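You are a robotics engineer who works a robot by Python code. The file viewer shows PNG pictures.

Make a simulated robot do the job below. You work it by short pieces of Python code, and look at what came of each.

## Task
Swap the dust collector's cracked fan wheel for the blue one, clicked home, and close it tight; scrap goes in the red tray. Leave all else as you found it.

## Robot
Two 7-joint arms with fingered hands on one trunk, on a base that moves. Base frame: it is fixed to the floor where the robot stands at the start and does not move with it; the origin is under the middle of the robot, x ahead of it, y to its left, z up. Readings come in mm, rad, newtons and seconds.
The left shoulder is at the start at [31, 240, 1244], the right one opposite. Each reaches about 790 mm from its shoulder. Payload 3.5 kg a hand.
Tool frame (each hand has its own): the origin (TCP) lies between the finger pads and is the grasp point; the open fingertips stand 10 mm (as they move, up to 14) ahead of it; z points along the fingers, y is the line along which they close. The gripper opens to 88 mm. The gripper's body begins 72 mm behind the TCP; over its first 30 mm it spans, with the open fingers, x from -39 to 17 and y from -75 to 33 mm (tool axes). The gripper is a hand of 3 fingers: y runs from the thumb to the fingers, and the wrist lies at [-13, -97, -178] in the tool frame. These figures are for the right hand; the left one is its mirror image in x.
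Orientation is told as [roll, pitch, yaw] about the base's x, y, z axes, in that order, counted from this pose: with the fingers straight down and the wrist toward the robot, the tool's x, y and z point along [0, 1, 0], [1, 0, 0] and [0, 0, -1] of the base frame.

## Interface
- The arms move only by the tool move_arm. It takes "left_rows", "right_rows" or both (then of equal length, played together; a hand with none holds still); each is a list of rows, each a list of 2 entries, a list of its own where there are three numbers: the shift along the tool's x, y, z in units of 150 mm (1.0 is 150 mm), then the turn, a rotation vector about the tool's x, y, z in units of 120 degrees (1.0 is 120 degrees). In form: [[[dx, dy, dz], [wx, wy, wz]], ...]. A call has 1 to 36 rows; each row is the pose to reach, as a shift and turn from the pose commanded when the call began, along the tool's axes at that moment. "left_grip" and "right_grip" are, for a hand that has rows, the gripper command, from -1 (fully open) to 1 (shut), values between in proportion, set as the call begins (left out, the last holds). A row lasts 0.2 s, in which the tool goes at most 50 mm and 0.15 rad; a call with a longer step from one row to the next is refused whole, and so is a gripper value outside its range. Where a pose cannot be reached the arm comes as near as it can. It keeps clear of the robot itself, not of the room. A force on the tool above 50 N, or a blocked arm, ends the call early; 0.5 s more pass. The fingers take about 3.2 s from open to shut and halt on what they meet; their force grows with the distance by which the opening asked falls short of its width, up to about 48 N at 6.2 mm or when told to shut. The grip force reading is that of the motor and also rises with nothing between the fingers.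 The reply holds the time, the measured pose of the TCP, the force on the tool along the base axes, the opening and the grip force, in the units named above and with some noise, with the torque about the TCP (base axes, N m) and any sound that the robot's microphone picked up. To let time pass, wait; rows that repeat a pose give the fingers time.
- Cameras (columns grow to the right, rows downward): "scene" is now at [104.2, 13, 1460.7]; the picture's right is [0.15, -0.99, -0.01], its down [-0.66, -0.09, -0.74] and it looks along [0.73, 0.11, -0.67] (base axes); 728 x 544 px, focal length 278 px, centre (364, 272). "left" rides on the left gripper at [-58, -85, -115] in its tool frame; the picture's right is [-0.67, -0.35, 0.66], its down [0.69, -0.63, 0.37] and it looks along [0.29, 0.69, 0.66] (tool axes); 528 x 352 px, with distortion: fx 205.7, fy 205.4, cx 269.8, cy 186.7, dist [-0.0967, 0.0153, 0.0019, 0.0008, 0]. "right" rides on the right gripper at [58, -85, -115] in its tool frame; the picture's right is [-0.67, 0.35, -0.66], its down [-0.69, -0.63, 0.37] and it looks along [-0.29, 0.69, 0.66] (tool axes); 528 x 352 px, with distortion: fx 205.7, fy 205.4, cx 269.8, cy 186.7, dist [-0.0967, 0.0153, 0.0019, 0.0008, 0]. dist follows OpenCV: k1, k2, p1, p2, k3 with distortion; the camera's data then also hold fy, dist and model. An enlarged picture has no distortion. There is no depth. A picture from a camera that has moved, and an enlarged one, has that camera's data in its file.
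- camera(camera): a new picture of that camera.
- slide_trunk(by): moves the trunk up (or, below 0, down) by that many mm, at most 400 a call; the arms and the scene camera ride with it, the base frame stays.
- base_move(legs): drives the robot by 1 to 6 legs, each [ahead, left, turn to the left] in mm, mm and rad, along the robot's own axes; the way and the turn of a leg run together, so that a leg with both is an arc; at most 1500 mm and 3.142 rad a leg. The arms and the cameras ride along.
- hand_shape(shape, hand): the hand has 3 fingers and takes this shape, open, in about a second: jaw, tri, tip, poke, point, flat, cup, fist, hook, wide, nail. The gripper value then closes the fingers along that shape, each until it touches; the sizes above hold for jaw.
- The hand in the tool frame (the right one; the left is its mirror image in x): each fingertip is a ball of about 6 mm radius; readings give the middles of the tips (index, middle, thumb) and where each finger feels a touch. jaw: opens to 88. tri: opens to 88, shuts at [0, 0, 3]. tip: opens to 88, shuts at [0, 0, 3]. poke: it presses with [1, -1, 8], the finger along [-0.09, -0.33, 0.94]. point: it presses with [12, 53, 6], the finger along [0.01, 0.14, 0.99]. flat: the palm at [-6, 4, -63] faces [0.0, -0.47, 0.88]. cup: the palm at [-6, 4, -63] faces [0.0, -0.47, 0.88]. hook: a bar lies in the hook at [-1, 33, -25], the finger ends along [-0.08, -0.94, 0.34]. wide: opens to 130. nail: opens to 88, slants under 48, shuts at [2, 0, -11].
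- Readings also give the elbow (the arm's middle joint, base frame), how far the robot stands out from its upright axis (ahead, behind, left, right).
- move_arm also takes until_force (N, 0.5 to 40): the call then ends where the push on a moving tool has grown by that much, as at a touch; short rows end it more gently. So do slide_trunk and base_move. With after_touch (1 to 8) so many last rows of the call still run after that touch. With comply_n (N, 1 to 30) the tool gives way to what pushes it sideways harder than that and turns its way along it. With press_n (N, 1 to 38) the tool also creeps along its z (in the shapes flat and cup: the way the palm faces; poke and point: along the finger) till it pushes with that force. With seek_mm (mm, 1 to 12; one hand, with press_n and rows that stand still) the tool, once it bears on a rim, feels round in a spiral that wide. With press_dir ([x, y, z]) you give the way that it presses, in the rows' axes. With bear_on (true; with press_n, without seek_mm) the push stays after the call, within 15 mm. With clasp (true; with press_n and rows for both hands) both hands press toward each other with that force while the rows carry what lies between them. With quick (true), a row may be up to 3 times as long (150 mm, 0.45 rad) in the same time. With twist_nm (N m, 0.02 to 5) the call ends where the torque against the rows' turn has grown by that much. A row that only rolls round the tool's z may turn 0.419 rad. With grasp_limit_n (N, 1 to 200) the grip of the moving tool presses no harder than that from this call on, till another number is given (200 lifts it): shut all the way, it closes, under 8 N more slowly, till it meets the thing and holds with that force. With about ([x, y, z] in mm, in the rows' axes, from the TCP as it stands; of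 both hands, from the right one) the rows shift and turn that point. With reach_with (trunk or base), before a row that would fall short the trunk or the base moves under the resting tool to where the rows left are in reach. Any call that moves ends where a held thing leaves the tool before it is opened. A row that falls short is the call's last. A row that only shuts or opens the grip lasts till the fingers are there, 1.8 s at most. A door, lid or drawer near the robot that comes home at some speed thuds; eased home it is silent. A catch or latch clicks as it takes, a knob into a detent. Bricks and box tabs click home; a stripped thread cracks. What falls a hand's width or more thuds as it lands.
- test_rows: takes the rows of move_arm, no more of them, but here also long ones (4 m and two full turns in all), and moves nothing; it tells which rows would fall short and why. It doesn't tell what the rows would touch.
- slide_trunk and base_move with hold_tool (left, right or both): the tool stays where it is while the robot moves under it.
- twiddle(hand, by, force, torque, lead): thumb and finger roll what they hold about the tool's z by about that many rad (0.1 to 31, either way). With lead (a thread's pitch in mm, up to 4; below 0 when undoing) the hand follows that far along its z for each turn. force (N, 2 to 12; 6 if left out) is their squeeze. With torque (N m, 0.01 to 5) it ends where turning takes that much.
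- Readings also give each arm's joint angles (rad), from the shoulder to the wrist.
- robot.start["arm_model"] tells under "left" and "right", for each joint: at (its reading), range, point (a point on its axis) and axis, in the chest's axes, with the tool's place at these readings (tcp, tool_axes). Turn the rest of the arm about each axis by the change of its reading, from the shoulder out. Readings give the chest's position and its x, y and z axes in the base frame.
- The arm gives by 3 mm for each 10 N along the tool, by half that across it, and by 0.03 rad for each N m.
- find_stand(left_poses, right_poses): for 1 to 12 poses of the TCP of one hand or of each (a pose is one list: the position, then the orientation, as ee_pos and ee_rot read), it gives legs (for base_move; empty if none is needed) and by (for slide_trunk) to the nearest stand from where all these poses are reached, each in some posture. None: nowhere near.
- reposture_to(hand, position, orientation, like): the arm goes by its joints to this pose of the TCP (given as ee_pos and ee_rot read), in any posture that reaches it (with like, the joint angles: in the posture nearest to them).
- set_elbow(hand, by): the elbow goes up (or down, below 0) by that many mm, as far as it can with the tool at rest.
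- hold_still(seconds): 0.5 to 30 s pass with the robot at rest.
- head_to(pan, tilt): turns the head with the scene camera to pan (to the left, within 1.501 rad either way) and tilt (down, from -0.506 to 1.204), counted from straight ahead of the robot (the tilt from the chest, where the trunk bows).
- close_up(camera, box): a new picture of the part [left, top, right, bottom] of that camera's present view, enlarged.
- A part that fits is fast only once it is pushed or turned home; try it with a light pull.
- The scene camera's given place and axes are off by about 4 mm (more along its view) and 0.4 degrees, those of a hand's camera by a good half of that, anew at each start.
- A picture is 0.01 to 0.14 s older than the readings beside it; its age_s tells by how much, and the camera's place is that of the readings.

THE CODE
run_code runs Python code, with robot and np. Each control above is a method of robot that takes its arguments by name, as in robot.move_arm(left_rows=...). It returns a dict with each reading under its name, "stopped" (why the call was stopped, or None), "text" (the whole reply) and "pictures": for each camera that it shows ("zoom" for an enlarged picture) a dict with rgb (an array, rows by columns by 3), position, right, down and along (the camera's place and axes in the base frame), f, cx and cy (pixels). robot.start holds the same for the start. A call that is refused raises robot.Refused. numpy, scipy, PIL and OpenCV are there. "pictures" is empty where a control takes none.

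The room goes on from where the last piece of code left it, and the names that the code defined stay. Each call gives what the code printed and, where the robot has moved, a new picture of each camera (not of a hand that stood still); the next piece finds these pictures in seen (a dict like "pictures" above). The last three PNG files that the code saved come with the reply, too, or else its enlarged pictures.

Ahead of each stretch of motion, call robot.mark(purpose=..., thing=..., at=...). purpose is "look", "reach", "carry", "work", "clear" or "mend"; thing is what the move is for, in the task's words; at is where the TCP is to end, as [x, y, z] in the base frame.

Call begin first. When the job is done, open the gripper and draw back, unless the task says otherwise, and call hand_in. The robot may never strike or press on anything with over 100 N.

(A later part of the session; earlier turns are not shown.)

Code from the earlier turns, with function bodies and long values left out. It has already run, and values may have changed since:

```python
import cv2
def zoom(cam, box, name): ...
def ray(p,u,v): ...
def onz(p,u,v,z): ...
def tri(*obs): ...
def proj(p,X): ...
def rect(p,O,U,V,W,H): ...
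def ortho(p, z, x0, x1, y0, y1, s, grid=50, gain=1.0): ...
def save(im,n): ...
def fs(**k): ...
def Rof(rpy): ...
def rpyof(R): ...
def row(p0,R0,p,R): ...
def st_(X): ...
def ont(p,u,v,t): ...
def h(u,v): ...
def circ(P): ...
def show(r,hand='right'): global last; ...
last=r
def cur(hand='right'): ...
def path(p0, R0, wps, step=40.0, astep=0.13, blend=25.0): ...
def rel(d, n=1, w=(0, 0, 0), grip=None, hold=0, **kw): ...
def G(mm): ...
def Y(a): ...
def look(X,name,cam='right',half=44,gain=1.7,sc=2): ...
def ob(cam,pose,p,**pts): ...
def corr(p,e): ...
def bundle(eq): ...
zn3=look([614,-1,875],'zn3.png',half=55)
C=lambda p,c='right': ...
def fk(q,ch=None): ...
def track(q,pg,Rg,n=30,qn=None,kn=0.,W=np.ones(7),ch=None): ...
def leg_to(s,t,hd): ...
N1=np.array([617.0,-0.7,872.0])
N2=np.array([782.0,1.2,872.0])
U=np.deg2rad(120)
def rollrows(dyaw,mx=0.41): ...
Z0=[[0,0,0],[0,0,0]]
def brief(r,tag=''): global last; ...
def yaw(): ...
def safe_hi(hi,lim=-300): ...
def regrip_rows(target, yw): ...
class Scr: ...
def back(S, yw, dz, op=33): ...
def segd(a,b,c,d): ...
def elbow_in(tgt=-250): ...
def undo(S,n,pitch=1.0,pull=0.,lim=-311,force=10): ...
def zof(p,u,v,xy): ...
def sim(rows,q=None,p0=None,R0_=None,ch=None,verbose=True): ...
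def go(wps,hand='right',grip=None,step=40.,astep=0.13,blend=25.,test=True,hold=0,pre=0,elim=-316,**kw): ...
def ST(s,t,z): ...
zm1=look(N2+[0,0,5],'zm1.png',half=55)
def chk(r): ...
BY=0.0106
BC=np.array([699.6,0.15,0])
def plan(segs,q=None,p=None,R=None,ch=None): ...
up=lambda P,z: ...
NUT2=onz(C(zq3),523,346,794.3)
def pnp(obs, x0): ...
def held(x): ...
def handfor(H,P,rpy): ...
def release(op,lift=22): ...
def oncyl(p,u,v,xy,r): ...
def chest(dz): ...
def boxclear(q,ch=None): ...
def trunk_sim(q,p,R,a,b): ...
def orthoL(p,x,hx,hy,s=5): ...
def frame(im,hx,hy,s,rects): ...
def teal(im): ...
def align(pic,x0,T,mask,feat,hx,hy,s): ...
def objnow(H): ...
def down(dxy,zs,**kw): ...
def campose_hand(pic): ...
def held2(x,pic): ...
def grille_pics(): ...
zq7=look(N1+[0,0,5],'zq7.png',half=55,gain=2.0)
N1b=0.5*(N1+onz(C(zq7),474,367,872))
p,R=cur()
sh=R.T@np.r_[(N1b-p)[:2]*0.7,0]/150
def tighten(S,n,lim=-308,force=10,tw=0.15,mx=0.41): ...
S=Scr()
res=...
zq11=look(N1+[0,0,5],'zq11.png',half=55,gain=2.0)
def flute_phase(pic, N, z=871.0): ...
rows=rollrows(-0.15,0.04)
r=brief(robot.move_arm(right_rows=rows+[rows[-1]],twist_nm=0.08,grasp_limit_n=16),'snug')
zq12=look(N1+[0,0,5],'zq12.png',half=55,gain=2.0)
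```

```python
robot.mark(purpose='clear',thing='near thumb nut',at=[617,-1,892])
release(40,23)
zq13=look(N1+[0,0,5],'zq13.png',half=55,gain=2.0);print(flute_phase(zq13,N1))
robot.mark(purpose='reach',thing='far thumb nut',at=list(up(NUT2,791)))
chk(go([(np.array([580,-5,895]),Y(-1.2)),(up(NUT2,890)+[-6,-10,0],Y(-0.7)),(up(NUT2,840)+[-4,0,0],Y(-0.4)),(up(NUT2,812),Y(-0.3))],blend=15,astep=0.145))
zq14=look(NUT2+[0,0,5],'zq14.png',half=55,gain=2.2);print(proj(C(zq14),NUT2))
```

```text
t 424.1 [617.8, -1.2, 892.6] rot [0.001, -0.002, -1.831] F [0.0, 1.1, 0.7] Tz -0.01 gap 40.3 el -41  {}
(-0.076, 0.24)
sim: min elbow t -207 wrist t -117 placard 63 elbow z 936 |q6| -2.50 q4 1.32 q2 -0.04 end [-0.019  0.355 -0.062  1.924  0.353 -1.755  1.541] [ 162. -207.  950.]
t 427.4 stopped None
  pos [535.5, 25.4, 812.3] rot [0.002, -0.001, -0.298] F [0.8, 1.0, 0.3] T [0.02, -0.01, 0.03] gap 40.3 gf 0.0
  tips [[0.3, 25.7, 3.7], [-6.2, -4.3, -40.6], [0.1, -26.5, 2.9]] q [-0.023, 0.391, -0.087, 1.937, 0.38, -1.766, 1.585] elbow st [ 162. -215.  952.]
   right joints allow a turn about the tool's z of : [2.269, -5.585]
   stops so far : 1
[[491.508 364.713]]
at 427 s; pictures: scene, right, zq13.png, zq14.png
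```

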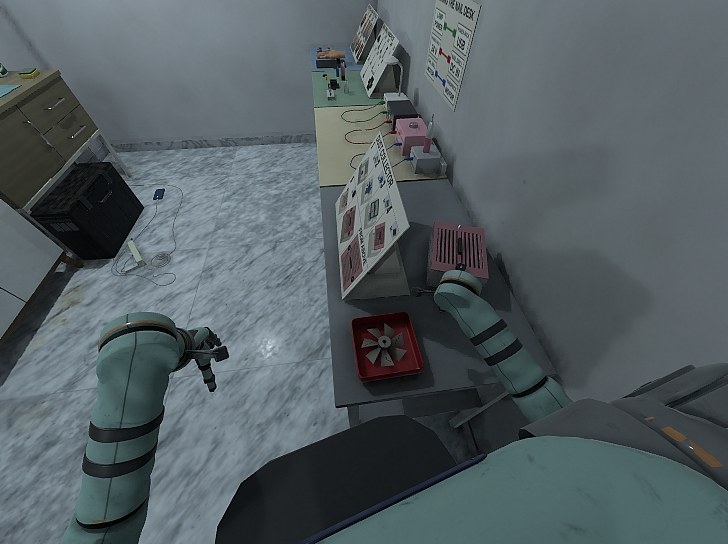

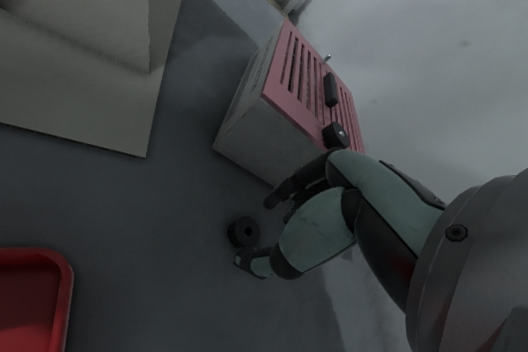

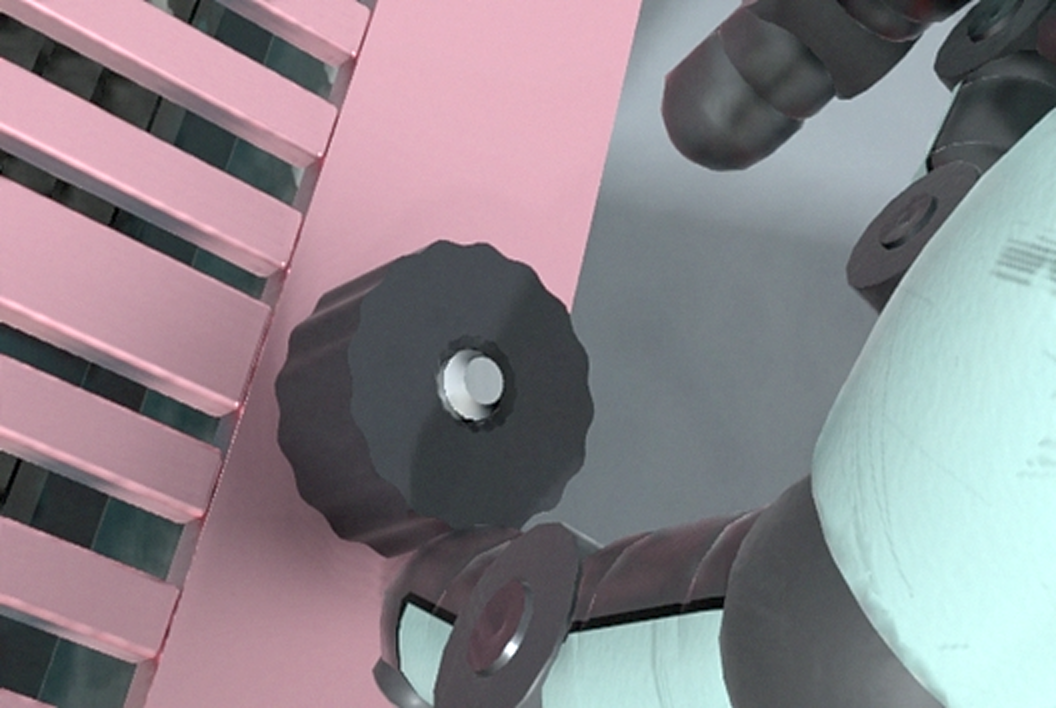

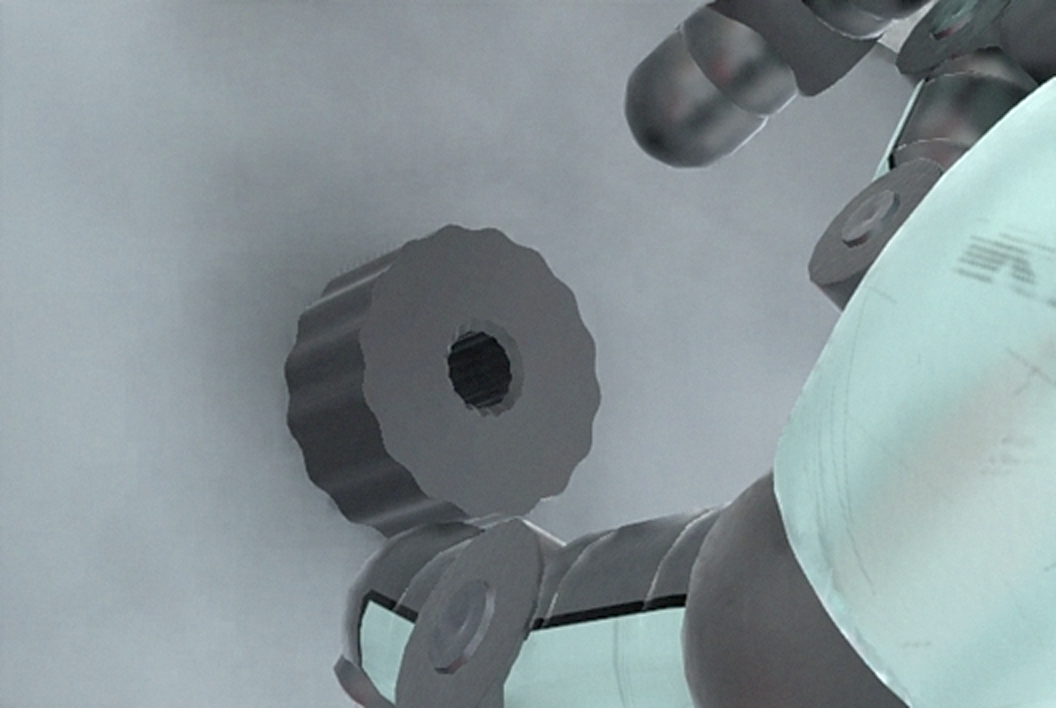

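```python
NUT2=onz(C(zq14),485,368,794.0);print(NUT2)
go([(up(NUT2,790.8),Y(-0.3))],step=10,until_force=3)
show(robot.move_arm(right_rows=[Z0,Z0],right_grip=1,grasp_limit_n=9))
GN=cur()
zq15=look(NUT2,'zq15.png',half=55,gain=2.2)
assert last['right_finger_gap']>15
robot.mark(purpose='carry',thing='far thumb nut',at=[782,1,872])
chk(go([(up(NUT2,860),Y(-0.3)),(up(NUT2,915)+[30,-5,0],Y(-0.25)),(np.array([690,5,960]),Y(0.05)),(up(N2,978),Y(0.5))],blend=18,step=40))
r=chk(show(robot.slide_trunk(by=-76)));print(r['chest position'],st_(r['left_ee_pos']))
zq16=look(N2+[0,0,12],'zq16.png',half=55,gain=2.0)
```

```text
[535.825  25.681 794.   ]
sim: min elbow t -219 wrist t -108 placard 167 elbow z 952 |q6| -1.74 q4 1.87 q2 0.39 end [-0.022  0.4   -0.124  1.867  0.334 -1.689  1.596] [ 164. -219.  952.]
t 428.6 stopped None
  pos [535.4, 26.1, 789.9] rot [0.004, -0.001, -0.3] F [0.4, -0.3, 0.1] T [0.04, 0.0, -0.01] gap 40.3 gf 0.1
  tips [[0.3, 25.7, 3.7], [-6.2, -4.3, -40.6], [0.1, -26.5, 2.9]] q [-0.028, 0.398, -0.117, 1.871, 0.333, -1.681, 1.588] elbow st [ 161. -218.  956.]
   right joints allow a turn about the tool's z of : [2.094, -1.396]
   stops so far : 1
t 430.7 stopped None
  pos [535.4, 26.0, 790.2] rot [0.004, -0.001, -0.3] F [-0.1, -0.3, 0.4] T [0.01, -0.04, 0.02] gap 20.2 gf 8.3
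  tips [[0.3, 14.7, 3.1], [-7.5, -3.5, -46.9], [0.2, -16.0, 1.6]] q [-0.028, 0.398, -0.117, 1.873, 0.333, -1.681, 1.588] elbow st [ 161. -218.  956.]
   left_mean force : [0.03, -0.28, 0.07]
   right_mean force : [0.09, -0.05, 0.22]
   right_touch : [[-0.4, 11.4, 3.2], None, [-0.1, -11.9, 1.7]]
   right joints allow a turn about the tool's z of : [2.094, -1.396]
   stops so far : 1
sim: min elbow t -263 wrist t -289 placard 150 elbow z 949 |q6| -2.11 q4 1.05 q2 0.35 end [ 0.691  0.787  0.168  1.052  1.147 -1.484  0.204] [ 366. -255. 1092.]
t 433.9 stopped None
  pos [781.8, -0.4, 976.2] rot [-0.007, 0.0, 0.498] F [0.1, 0.1, 0.8] T [-0.02, 0.01, -0.02] gap 21.1 gf 8.9
  tips [[0.3, 14.7, 3.1], [-7.4, -2.0, -49.3], [0.2, -16.0, 1.6]] q [0.677, 0.798, 0.159, 1.07, 1.154, -1.478, 0.211] elbow st [ 363. -257. 1094.]
   right_touch : [[-0.6, 11.8, 2.7], None, [-0.8, -11.7, 1.9]]
   right joints allow a turn about the tool's z of : [1.745, -0.524]
   stops so far : 1
t 435.4 stopped None
  pos [783.8, -0.5, 902.4] rot [0.001, -0.003, 0.498] F [0.7, 0.9, 0.5] T [-0.05, 0.03, -0.01] gap 21.2 gf 8.5
  tips [[0.3, 14.7, 3.1], [-7.4, -2.0, -49.3], [0.2, -16.0, 1.6]] q [0.634, 0.935, 0.066, 1.206, 1.299, -1.443, 0.321] elbow st [ 360. -289. 1018.]
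   right_touch : [[0.0, 12.0, 3.0], None, [-1.3, -11.7, 2.9]]
   stops so far : 1
[22.4, 136.4, 1157.7] [379.98 367.87 830.4 ]
at 435 s; pictures: scene, right, left, zq15.png, zq16.png
```

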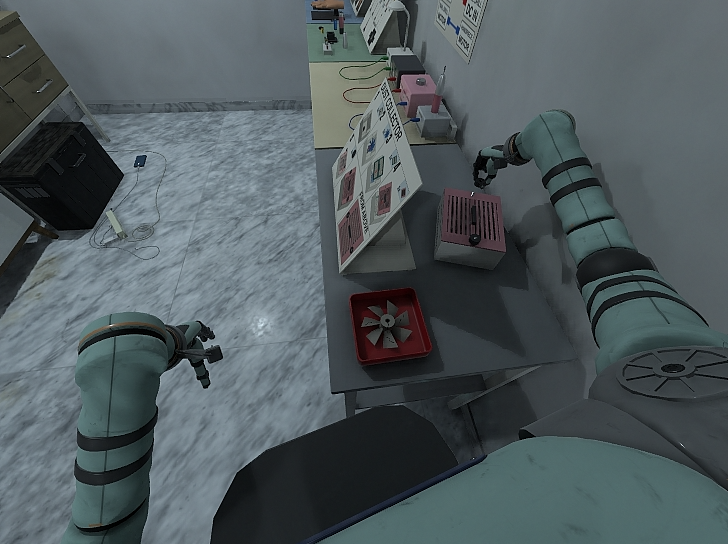

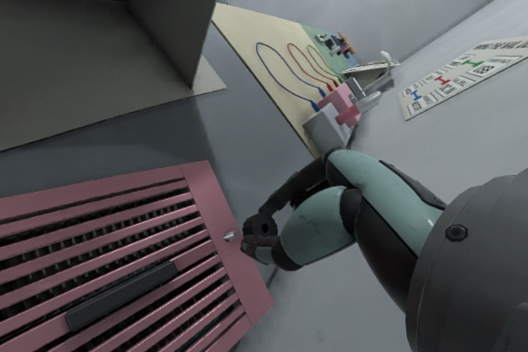

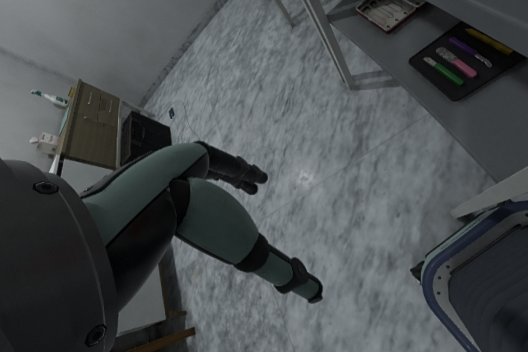

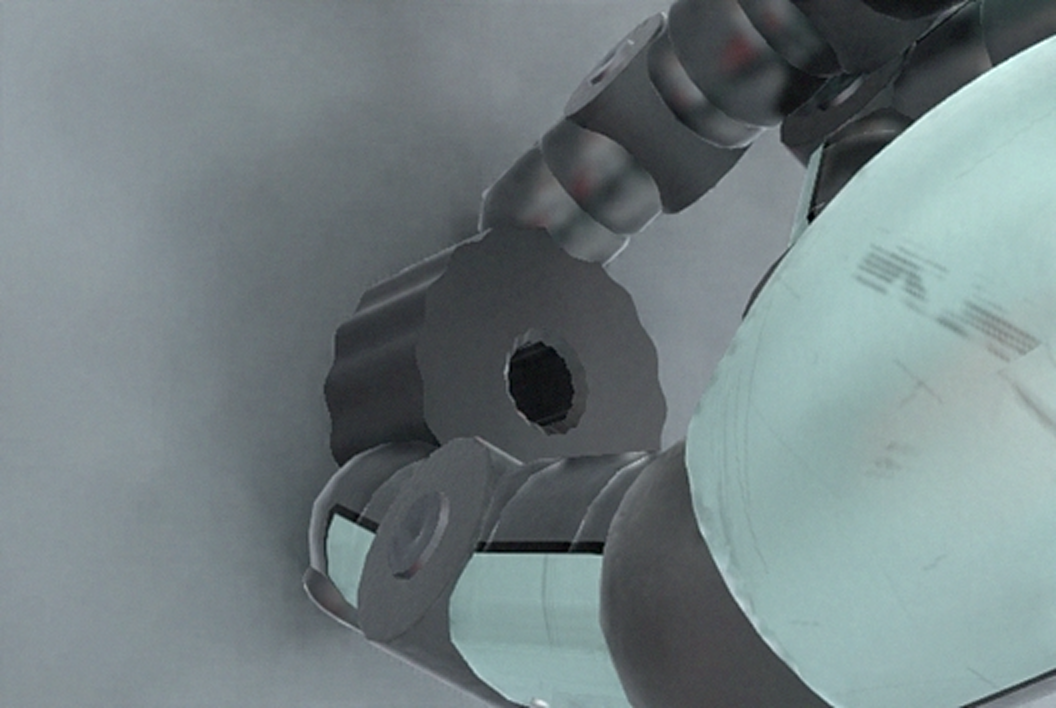

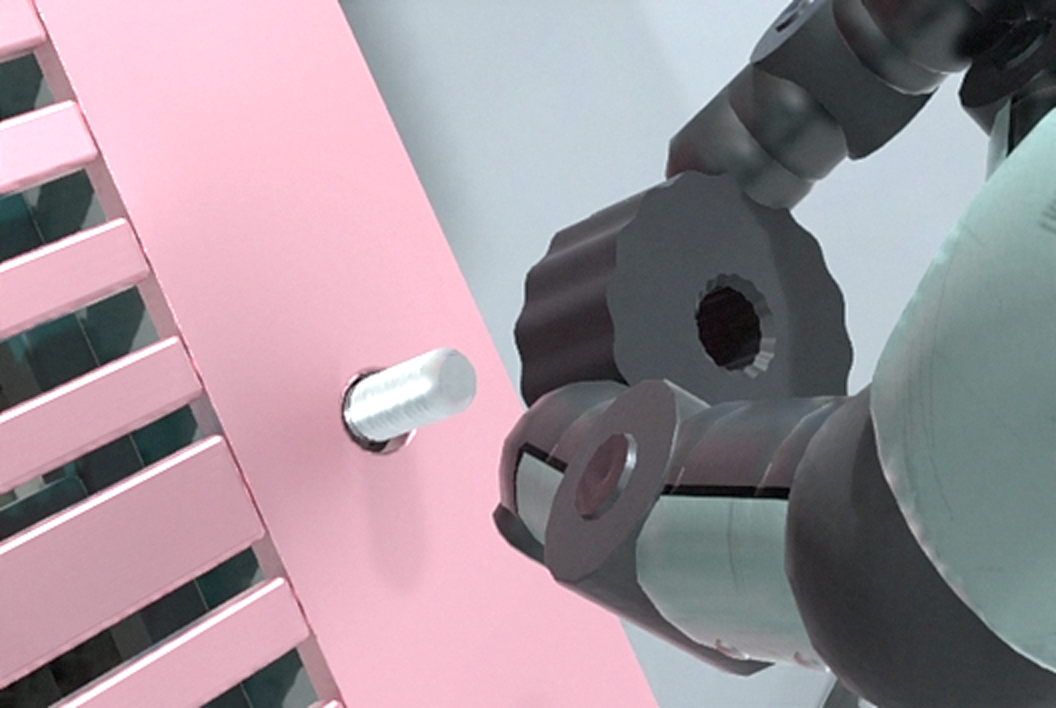

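```python
p,R=cur();c=C(zq16)
nt=onz(c,736,325,p[2]+3.8);sd=onz(c,459,378,872);print('nut',nt,'stud',sd,N2)
d=(sd-nt)[:2];print(d)
down(d,[6,12,17,20,22,24,26,28,30,32,34,36],until_force=2.0)
zq17=look(N2+[0,0,5],'zq17.png',half=55,gain=2.0)
```

```text
nut [784.33   -3.147 906.2  ] stud [783.038   0.928 872.   ] [782.217   1.023 872.   ]
[-1.292  4.075]
t 438.1 stopped stopped in row 11 (right hand): the force on the tool changed by as much as was asked; the commanded pose now lies on the row's line, as far along as the tool got
  pos [781.4, 4.0, 871.2] rot [0.002, 0.0, 0.497] F [-1.6, 1.0, -0.8] T [-0.01, 0.0, 0.01] gap 20.8 gf 8.9
  tips [[0.8, 14.6, 2.7], [-7.4, -2.0, -49.3], [0.2, -16.0, 1.6]] q [0.613, 0.895, 0.051, 1.173, 1.25, -1.365, 0.278] elbow st [ 358. -279. 1010.]
   right_touch : [[-0.1, 11.0, 2.8], None, [-1.6, -11.1, 1.9]]
   right joints allow a turn about the tool's z of : [1.92, -0.698]
   stops so far : 1
   stopped in row 11 (right hand) : the force on the tool changed by as much as was asked; the commanded pose now lies on the row's line, as far along as the tool got
at 438 s; pictures: scene, right, zq17.png
```

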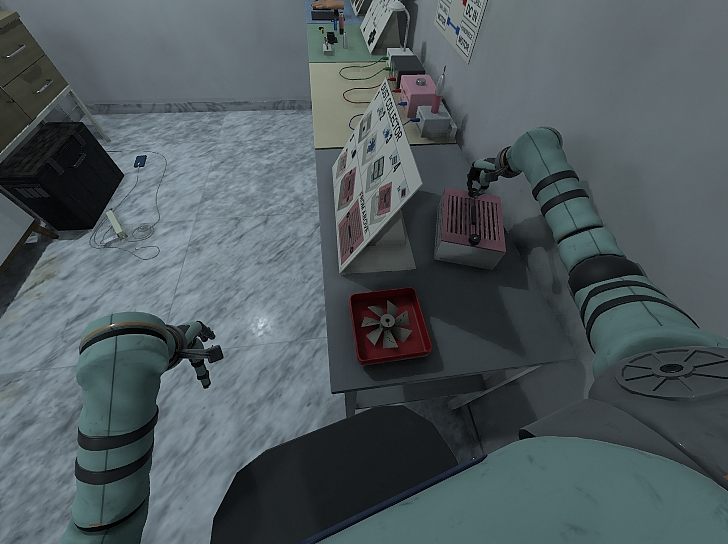

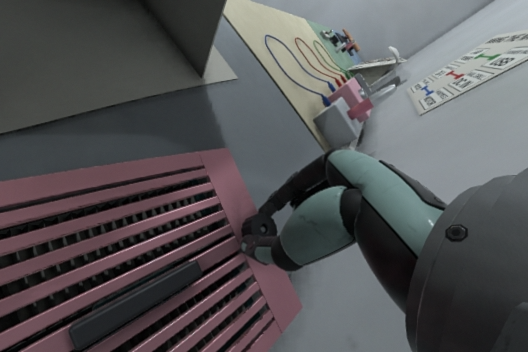

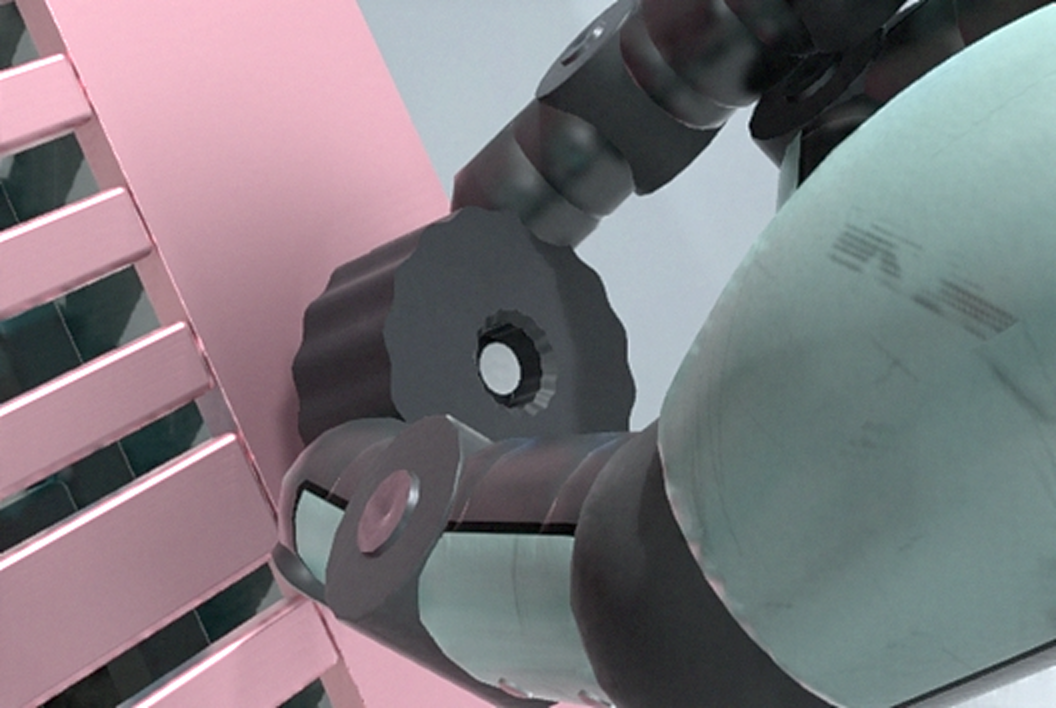

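```python
print(onz(C(zq17),500,369,872))
robot.mark(purpose='work',thing='far thumb nut',at=[782,1,869])
N2b=0.5*(N2+onz(C(zq17),500,369,872))
p,R=cur();sh=R.T@np.r_[(N2b-p)[:2]*0.7,0]/150
rows=[[list(map(float,sh*min(1,i/3))),[0,0,float(1.7*i/12/U)]] for i in range(1,13)]
assert 'every row' in robot.test_rows(right_rows=rows)['text']
r=chk(brief(robot.move_arm(right_rows=rows,press_n=1.5,twist_nm=0.15),'start'))
S=Scr();S.xy=N2b[:2];S.lo=-1.2;S.hi=0.6;S.minhi=0.3;S.el=-255;S.yaw=yaw();S.turned=1.7;S.z=871.3;S.pend=871.3-cur()[0][2]+0.4;S.err=np.zeros(3)
def safe_hi(hi,lim=-300):
    p,_=cur();q=last['right_joint angles'];y=yaw();ok=y
    for y1 in np.r_[np.arange(y+0.1,hi,0.1),hi]:
        q,e=track(q,p,Y(y1),n=2)
        if e[1]<lim:break
        ok=float(y1)
    return ok
print(tighten(S,8),S.turned,S.z)
zq18=look(N2+[0,0,5],'zq18.png',half=55,gain=2.0)
```

```text
[783.903   0.31  872.   ]
start t 441.0 [784.5, 0.9, 871.2] rot [-0.003, -0.009, -1.206] F [4.1, 1.2, 1.8] Tz 0.0 gap 21.1 el -160  {'right_touch': [[0.7, 11.7, 2.8], None, [0.0, -11.7, 1.6]]}
back t 444.5 [783.7, 1.8, 871.1] rot [-0.002, -0.004, 0.602] F [-0.1, 0.5, 0.9] Tz 0.01 gap 33.7 el -279  {}
turn t 447.1 [783.4, 1.3, 869.6] rot [-0.002, 0.003, -1.197] F [0.2, -1.5, 1.2] Tz 0.03 gap 17.1 el -160  {'right_touch': [[-0.2, 12.1, 3.1], None, [-0.2, -12.5, 2.5]]}
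back t 450.0 [782.6, 0.5, 870.8] rot [-0.002, 0.002, 0.604] F [0.4, 0.1, 0.8] Tz 0.01 gap 31.1 el -277  {}
turn t 452.9 [782.5, 0.0, 870.6] rot [0.0, -0.006, -1.197] F [-1.1, -1.1, -1.0] Tz 0.02 gap 19.7 el -164  {'right_touch': [[1.2, 11.6, 1.9], None, [-1.0, -13.0, 2.6]]}
back t 456.3 [782.7, 0.6, 870.9] rot [-0.003, 0.002, 0.607] F [0.3, 0.1, -0.6] Tz 0.05 gap 32.7 el -284  {}
turn t 458.6 [783.5, 0.5, 871.0] rot [-0.001, -0.005, -1.195] F [1.6, -2.2, 0.9] Tz 0.03 gap 19.3 el -166  {'right_touch': [[0.9, 11.4, 2.7], None, [-2.5, -12.9, 2.7]]}
back t 461.3 [783.7, 0.4, 870.5] rot [-0.001, 0.002, 0.605] F [-0.4, -0.4, 0.0] Tz -0.01 gap 36.0 el -289  {}
turn t 464.0 [782.5, 0.8, 870.0] rot [-0.001, -0.006, -1.203] F [0.7, -0.7, 0.0] Tz 0.03 gap 19.4 el -168  {'right_touch': [[0.7, 12.3, 3.6], None, [-0.5, -13.1, 1.7]]}
back t 466.8 [783.4, 2.2, 869.6] rot [0.0, -0.002, 0.601] F [0.0, -0.6, -0.6] Tz 0.0 gap 36.6 el -287  {}
turn t 469.7 [783.8, 1.9, 869.1] rot [-0.001, -0.004, -1.197] F [1.7, -0.4, 0.0] Tz 0.06 gap 21.7 el -173  {'right_touch': [[1.0, 12.8, 3.5], None, [-0.3, -11.9, 1.7]]}
back t 472.3 [783.1, 0.5, 869.8] rot [-0.004, -0.004, 0.605] F [-0.6, 0.4, 0.7] Tz -0.01 gap 35.3 el -292  {}
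turn t 474.8 [783.2, 0.5, 869.6] rot [-0.001, 0.0, -1.199] F [0.8, 1.5, -0.3] Tz 0.02 gap 20.5 el -172  {'right_touch': [[1.2, 12.7, 3.0], None, [-1.3, -12.7, 2.1]]}
back t 477.4 [782.5, 1.3, 870.0] rot [-0.002, 0.0, 0.605] F [-0.3, -0.2, -0.1] Tz -0.01 gap 33.7 el -292  {}
turn t 480.0 [783.1, 0.9, 868.0] rot [0.0, -0.003, -1.195] F [2.9, -0.2, -0.5] Tz 0.01 gap 20.7 el -178  {'right_touch': [[0.4, 11.4, 3.5], None, [1.0, -13.0, 2.5]]}
back t 482.6 [783.0, 1.2, 868.1] rot [0.002, -0.001, 0.604] F [0.7, 0.0, -0.5] Tz -0.02 gap 34.3 el -294  {}
turn t 485.2 [781.9, 0.4, 868.7] rot [-0.001, -0.004, -1.192] F [2.3, -0.4, 0.0] Tz 0.04 gap 19.5 el -180  {'right_touch': [[0.3, 11.2, 3.1], None, [-1.2, -12.8, 2.2]]}
None 16.1 869.3
at 485 s; pictures: scene, right, zq18.png
```

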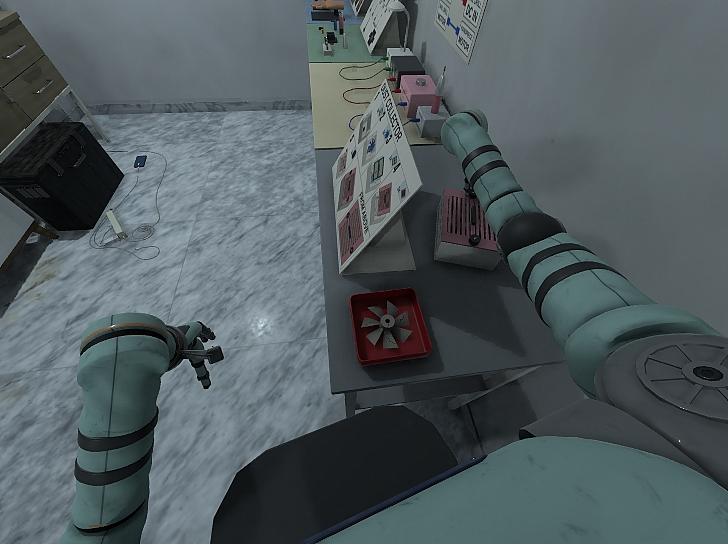

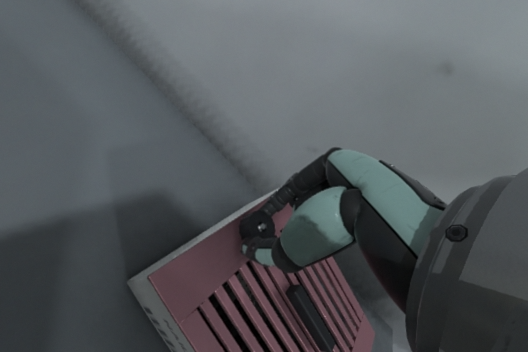

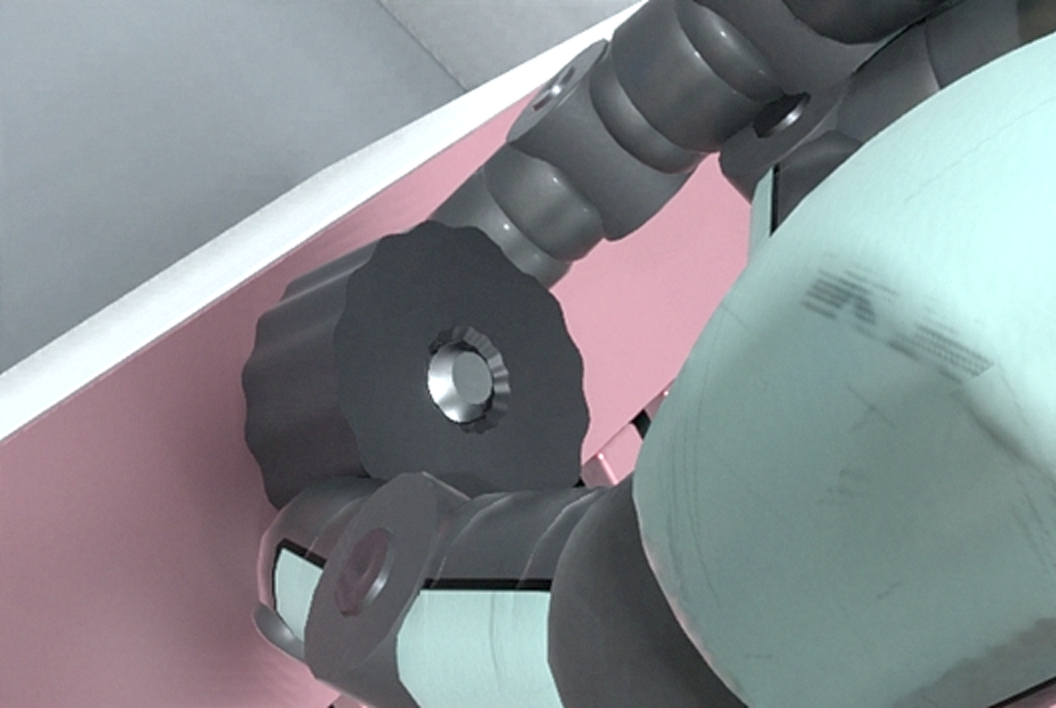

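```python
res=tighten(S,1);print(res)
if res is None:
    res=tighten(S,3,force=15,tw=0.13,mx=0.2);print(res,S.turned,S.z)
zq19=look(N2+[0,0,5],'zq19.png',half=55,gain=2.0)
print(last['right_gripper_force'],last['right_wrist_torque'],last['right_fingertips'])
```

```text
back t 487.8 [783.5, 2.3, 869.2] rot [0.0, -0.001, 0.604] F [0.1, -0.4, -0.7] Tz 0.02 gap 34.1 el -299  {}
turn t 490.3 [782.9, -0.6, 868.8] rot [0.001, -0.001, -1.194] F [1.3, -1.3, 0.5] Tz -0.02 gap 18.0 el -182  {'right_touch': [[0.0, 11.6, 3.3], None, [-1.2, -13.3, 2.2]]}
None
back t 492.9 [782.5, -0.5, 869.7] rot [-0.004, -0.005, 0.603] F [-0.6, 0.5, 0.1] Tz 0.02 gap 33.6 el -304  {}
turn t 496.2 [783.7, -0.8, 871.1] rot [-0.003, -0.007, -1.2] F [-2.7, 0.1, 1.0] Tz 0.01 gap 17.8 el -181  {'right_touch': [[-0.1, 11.0, 2.1], None, [3.0, -13.5, 1.7]]}
back t 498.9 [782.8, -0.1, 870.3] rot [0.002, 0.004, 0.605] F [0.8, -0.2, -0.4] Tz 0.01 gap 34.2 el -300  {}
turn t 503.0 [781.9, -1.8, 868.7] rot [-0.002, -0.003, -1.194] F [-8.2, -0.4, 0.2] Tz 0.04 gap 14.9 el -185  {'right_touch': [[2.9, 3.9, 1.3], None, [3.2, -9.9, 0.2]]}
back t 506.4 [785.5, -0.9, 868.3] rot [-0.003, 0.001, 0.602] F [7.0, -2.7, -0.6] Tz -0.17 gap 37.2 el -302  {'right_touch': [[3.4, 26.1, 2.3], None, None]}
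turn t 511.9 [783.8, 0.4, 870.0] rot [0.0, 0.002, -1.199] F [0.1, -0.2, -0.2] Tz 0.01 gap 0.0 el -187  {}
lost 23.300000000000004 869.3
3.2 [-0.02, 0.02, 0.01] [[1.5, 5.0, 3.7], [-8.0, -1.8, -44.6], [-0.2, -3.4, 2.1]]
at 512 s; pictures: scene, right, zq19.png
```

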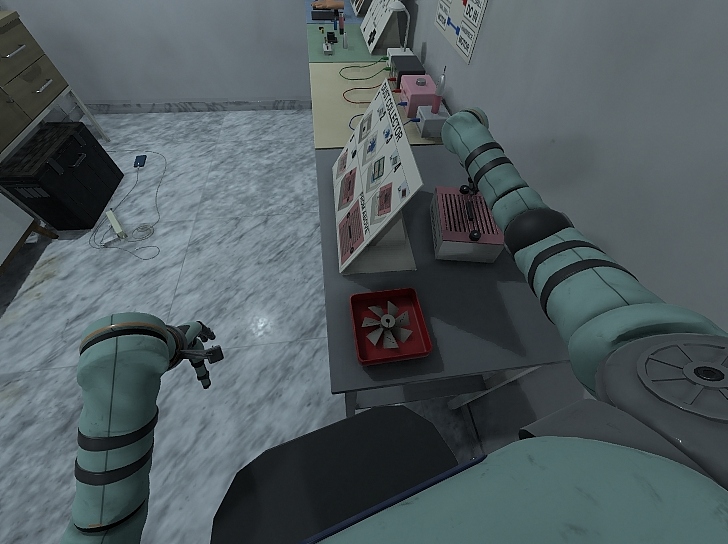

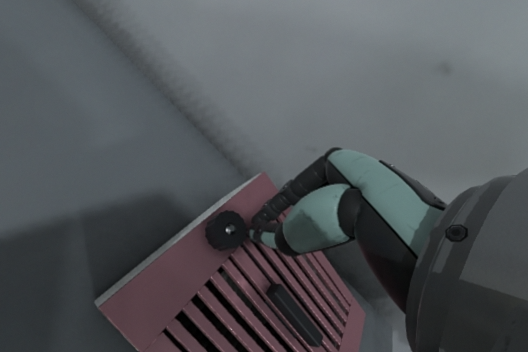

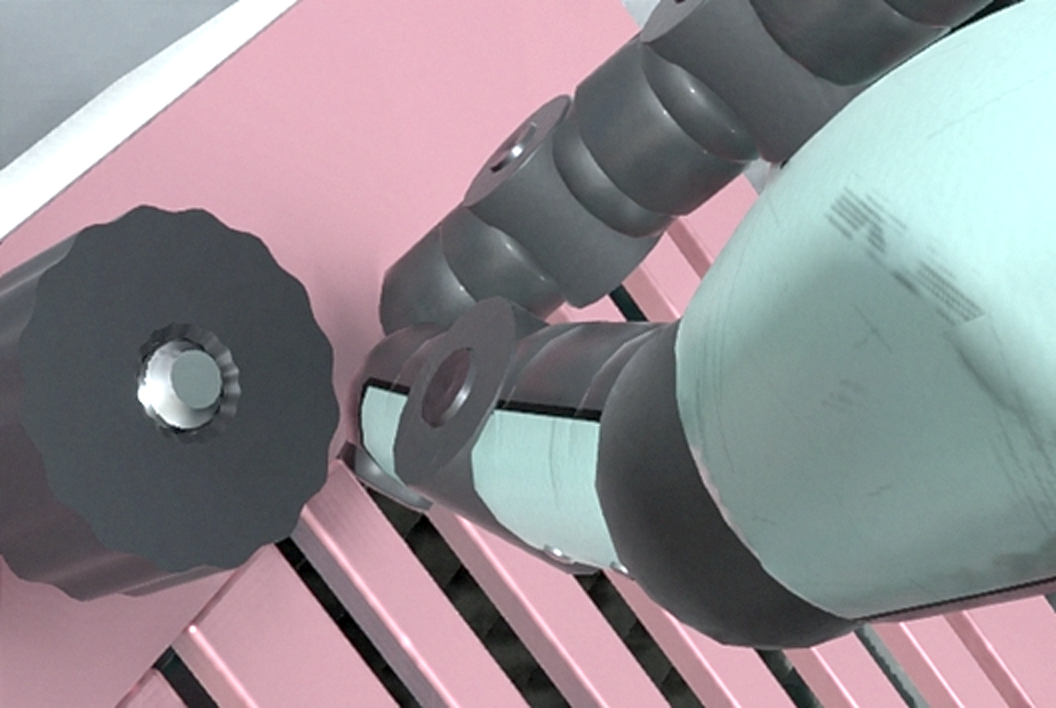

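```python
N2n=onz(C(zq19),197,379,872);print('far stud',N2n,N2n-N2)
zx=look([740,20,859],'zx.png',half=230)
zsx=look(up(BC,850),'zsx.png',cam='scene',half=61,gain=1.6)
```

```text
far stud [794.309  23.642 872.   ] [12.092 22.62   0.   ]
at 512 s; pictures: zx.png, zsx.png
```

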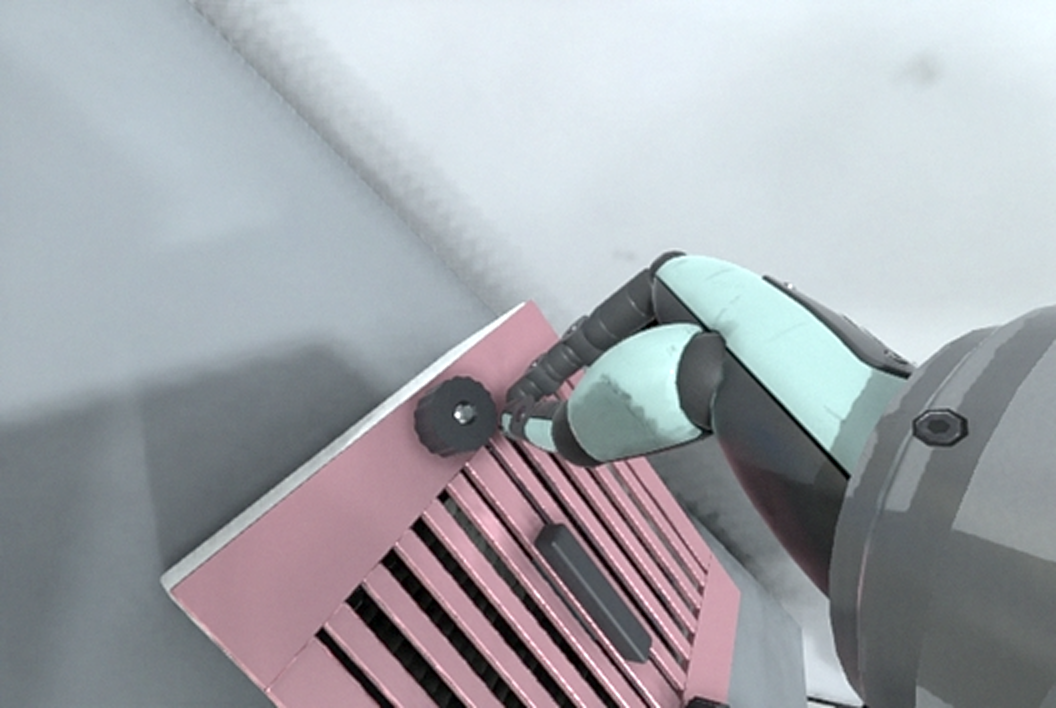

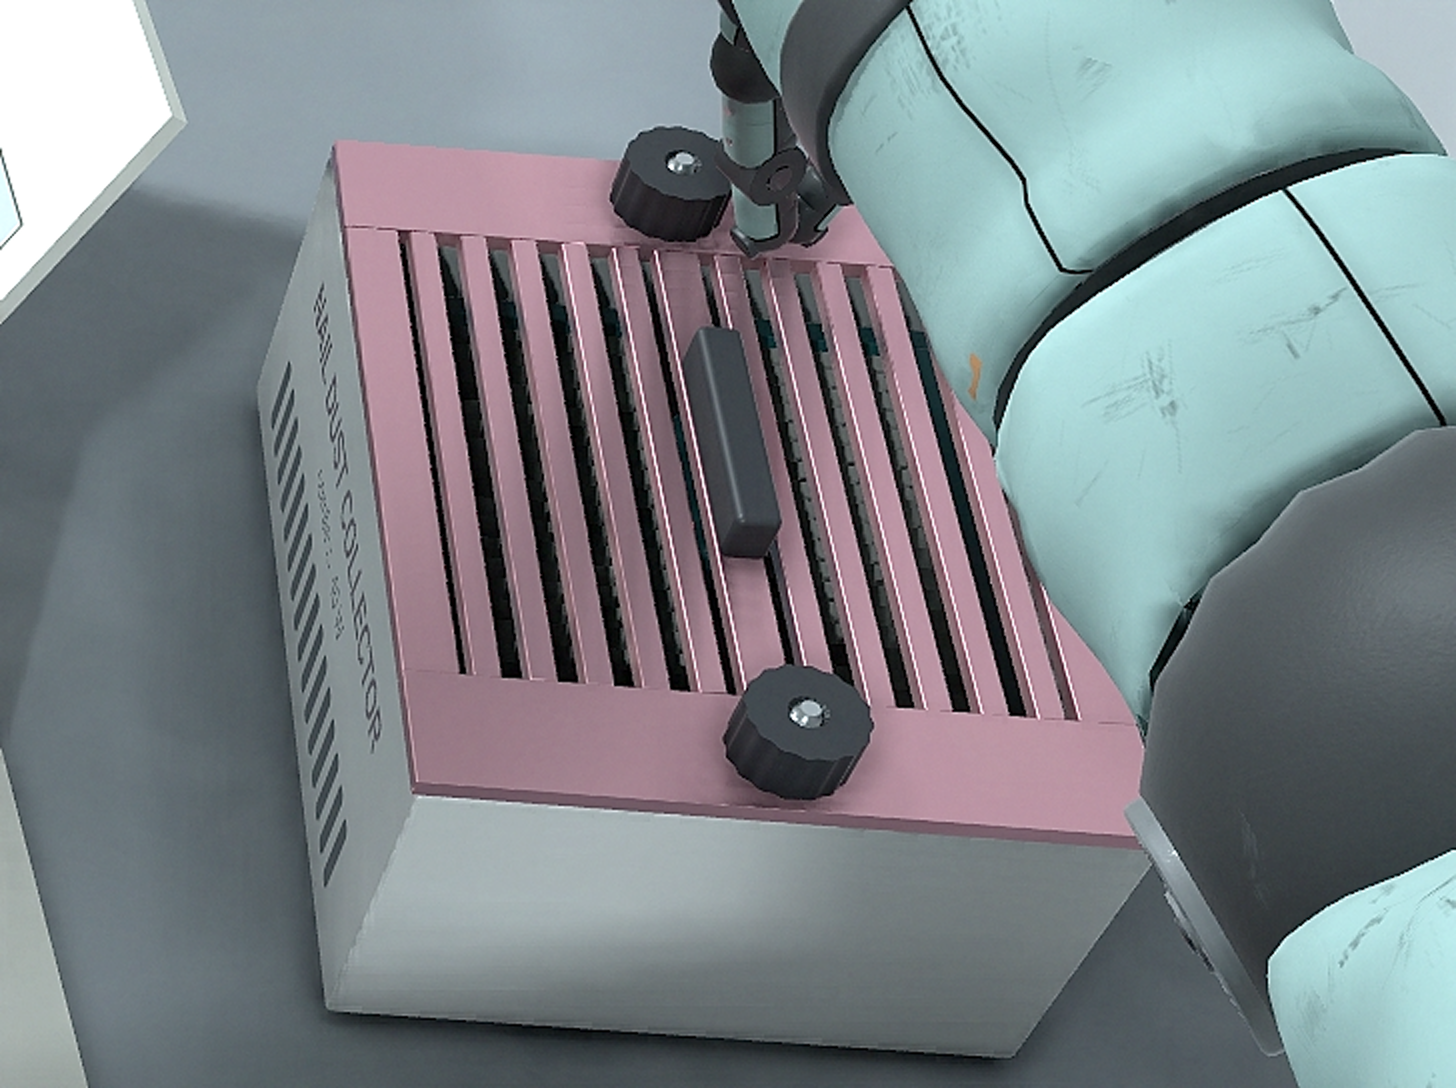

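```python
c=C(zsx,'scene');a=onz(c,684,157,872);b=onz(c,810,707,872);N1n=b-a+N2n
print('near',N1n,'centre shift',(N1n+N2n-N1-N2)/2,'turn deg',np.rad2deg(np.arctan2(*(N2n-N1n)[[1,0]])-BY))
print('far nut top',zof(C(zq19),189,383,N2n),'ref',zof(C(zm1),482,362,onz(C(zm1),490,358,872)))
robot.mark(purpose='mend',thing='far thumb nut',at=list(up(N2n,869.5)))
chk(rel([-2,-2,22],n=2))
chk(show(robot.hand_shape(shape='tri',hand='right')))
chk(go([(up(N2n,888),Y(0.1))],grip=G(38),astep=0.145))
zq20=look(N2n+[0,0,5],'zq20.png',half=55,gain=2.0);print(proj(C(zq20),N2n))
```

```text
near [631.215  -2.078 872.   ] centre shift [13.154 10.621  0.   ] turn deg 8.354430970552619
far nut top [794.274  23.648 870.944] ref [782.356   0.865 870.835]
t 512.7 stopped None
  pos [781.9, -3.4, 890.1] rot [0.001, 0.0, -1.195] F [0.5, 0.6, 0.2] T [-0.01, -0.01, 0.0] gap 0.0 gf 3.2
  tips [[1.5, 5.0, 3.7], [-8.0, -1.8, -44.6], [-0.2, -3.4, 2.1]] q [0.988, 0.709, -0.143, 0.867, 0.82, -2.241, 2.353] elbow st [ 432. -192. 1040.]
   right joints allow a turn about the tool's z of : [0.175, -2.443]
   stops so far : 1
t 513.6 stopped None
  pos [781.9, -3.4, 889.9] rot [0.001, 0.0, -1.195] F [0.0, -0.3, 0.4] T [-0.05, 0.0, 0.0] gap 80.0 gf 0.0
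  tips [[6.0, 45.6, 3.7], [-7.6, 45.9, 3.8], [1.6, -46.7, 2.4]] q [0.988, 0.709, -0.143, 0.866, 0.82, -2.241, 2.353] elbow st [ 432. -192. 1040.]
   stops so far : 1
sim: min elbow t -282 wrist t -233 placard 128 elbow z 1027 |q6| -2.18 q4 0.89 q2 0.72 end [ 0.729  0.981 -0.254  1.202  1.081 -1.374  0.931] [ 378. -282. 1036.]
t 516.9 stopped None
  pos [792.1, 24.6, 889.2] rot [-0.006, 0.005, 0.1] F [-0.7, 0.4, 0.4] T [0.02, -0.01, 0.0] gap 37.9 gf 0.1
  tips [[6.5, 24.4, 3.2], [-6.9, 25.1, 2.2], [-0.1, -25.4, 3.3]] q [0.724, 0.983, -0.246, 1.22, 1.082, -1.398, 0.944] elbow st [ 381. -281. 1037.]
   right joints allow a turn about the tool's z of : [1.396, -1.047]
   stops so far : 1
[[491.637 363.937]]
at 517 s; pictures: scene, right, zq20.png
```

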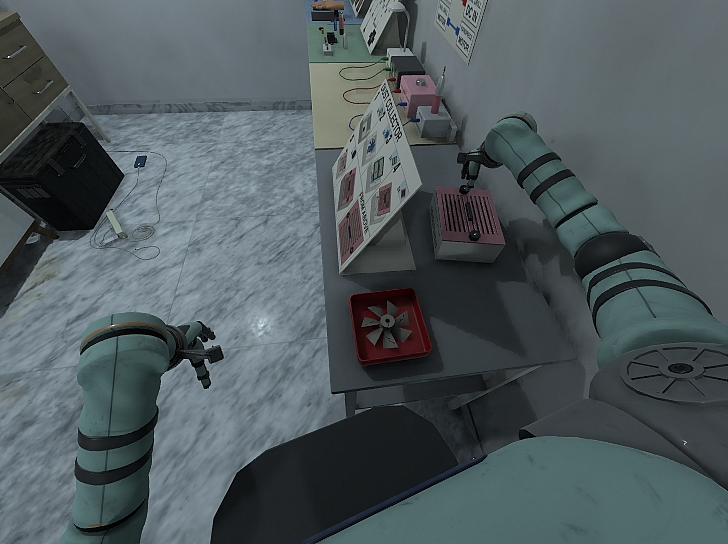

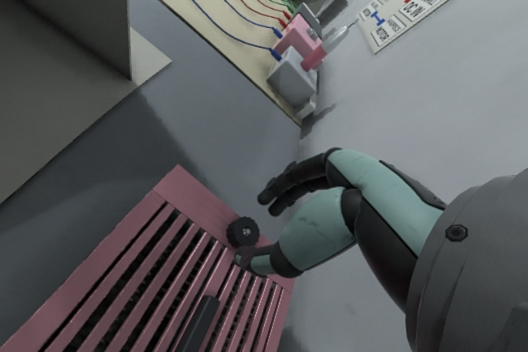

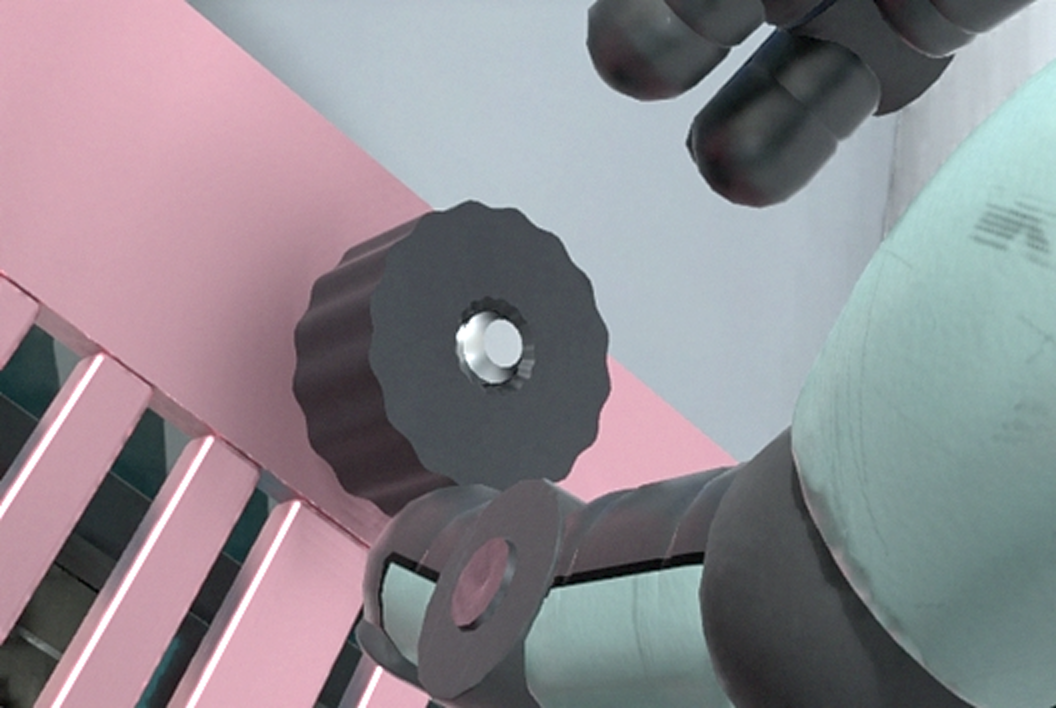

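```python
s1=onz(C(zq20),504,343,872);t_,e=tri((C(zq20),504,343),(C(zq19),197,379));print(s1,t_,e,campose_hand(zq20)[0],cur()[0])
N2n=up(0.5*(s1+t_),872)
chk(go([(up(N2n,869.5),Y(0.1))],step=9,hold=1))
robot.mark(purpose='work',thing='far thumb nut',at=list(up(N2n,869.5)))
show(robot.move_arm(right_rows=[Z0,Z0],right_grip=1,grasp_limit_n=16))
zq21=look(N2n+[0,0,5],'zq21.png',half=55,gain=2.0)
assert np.linalg.norm(last['right_mean force'])<4
rows=rollrows(-0.9,0.06)
r=show(robot.move_arm(right_rows=rows,twist_nm=0.2,until_force=5))
zq22=look(N2n+[0,0,5],'zq22.png',half=55,gain=2.0)
```

```text
[796.627  23.788 872.   ] [794.672  25.091 874.608] [0.25905592729272575, 0.25905592729281957] [794.86   25.127 888.443] [792.1  24.6 889.2]
sim: min elbow t -281 wrist t -233 placard 190 elbow z 1029 |q6| -1.37 q4 1.17 q2 0.95 end [ 0.719  0.953 -0.26   1.166  1.043 -1.323  0.907] [ 377. -277. 1029.]
t 517.9 stopped None
  pos [797.1, 25.7, 868.7] rot [0.003, -0.004, 0.102] F [-0.1, 0.5, 0.5] T [-0.01, 0.03, 0.01] gap 37.9 gf 0.1
  tips [[6.5, 24.4, 3.2], [-6.9, 25.1, 2.2], [-0.1, -25.4, 3.3]] q [0.716, 0.956, -0.255, 1.171, 1.044, -1.321, 0.906] elbow st [ 377. -279. 1031.]
   right joints allow a turn about the tool's z of : [1.222, -1.047]
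   stops so far : 1
t 520.0 stopped None
  pos [797.1, 26.1, 868.7] rot [0.005, -0.005, 0.102] F [2.4, 1.6, 0.4] T [0.02, -0.05, 0.0] gap 15.3 gf 13.7
  tips [[6.8, 11.2, 4.4], [-7.8, 11.1, 4.1], [0.5, -20.0, 3.3]] q [0.714, 0.956, -0.255, 1.175, 1.042, -1.319, 0.909] elbow st [ 377. -279. 1031.]
   left_mean force : [0.1, -0.21, -0.03]
   right_mean force : [0.41, 0.19, 0.15]
   right_touch : [[4.7, 8.1, 3.5], [-7.0, 7.4, 4.4], [-0.2, -15.8, 3.4]]
   right joints allow a turn about the tool's z of : [1.222, -1.047]
   stops so far : 1
t 524.0 stopped stopped in row 11 (right hand): the torque grew by the amount asked; the commanded pose is now the measured one
  pos [797.0, 25.8, 868.3] rot [0.006, -0.001, -0.452] F [1.9, -0.9, -0.1] T [0.02, 0.0, 0.19] gap 15.2 gf 15.9
  tips [[6.8, 9.3, 2.9], [-7.6, 11.4, 2.6], [-2.2, -18.4, 2.9]] q [0.813, 0.848, -0.279, 1.119, 0.848, -1.681, 1.599] elbow st [ 397. -245. 1024.]
   right_touch : [[5.0, 6.4, 2.7], [-7.8, 8.5, 3.1], [-1.5, -15.1, 1.7]]
   right joints allow a turn about the tool's z of : [0.698, -1.571]
   stops so far : 1
   stopped in row 11 (right hand) : the torque grew by the amount asked; the commanded pose is now the measured one
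at 524 s; pictures: scene, right, zq21.png, zq22.png
```

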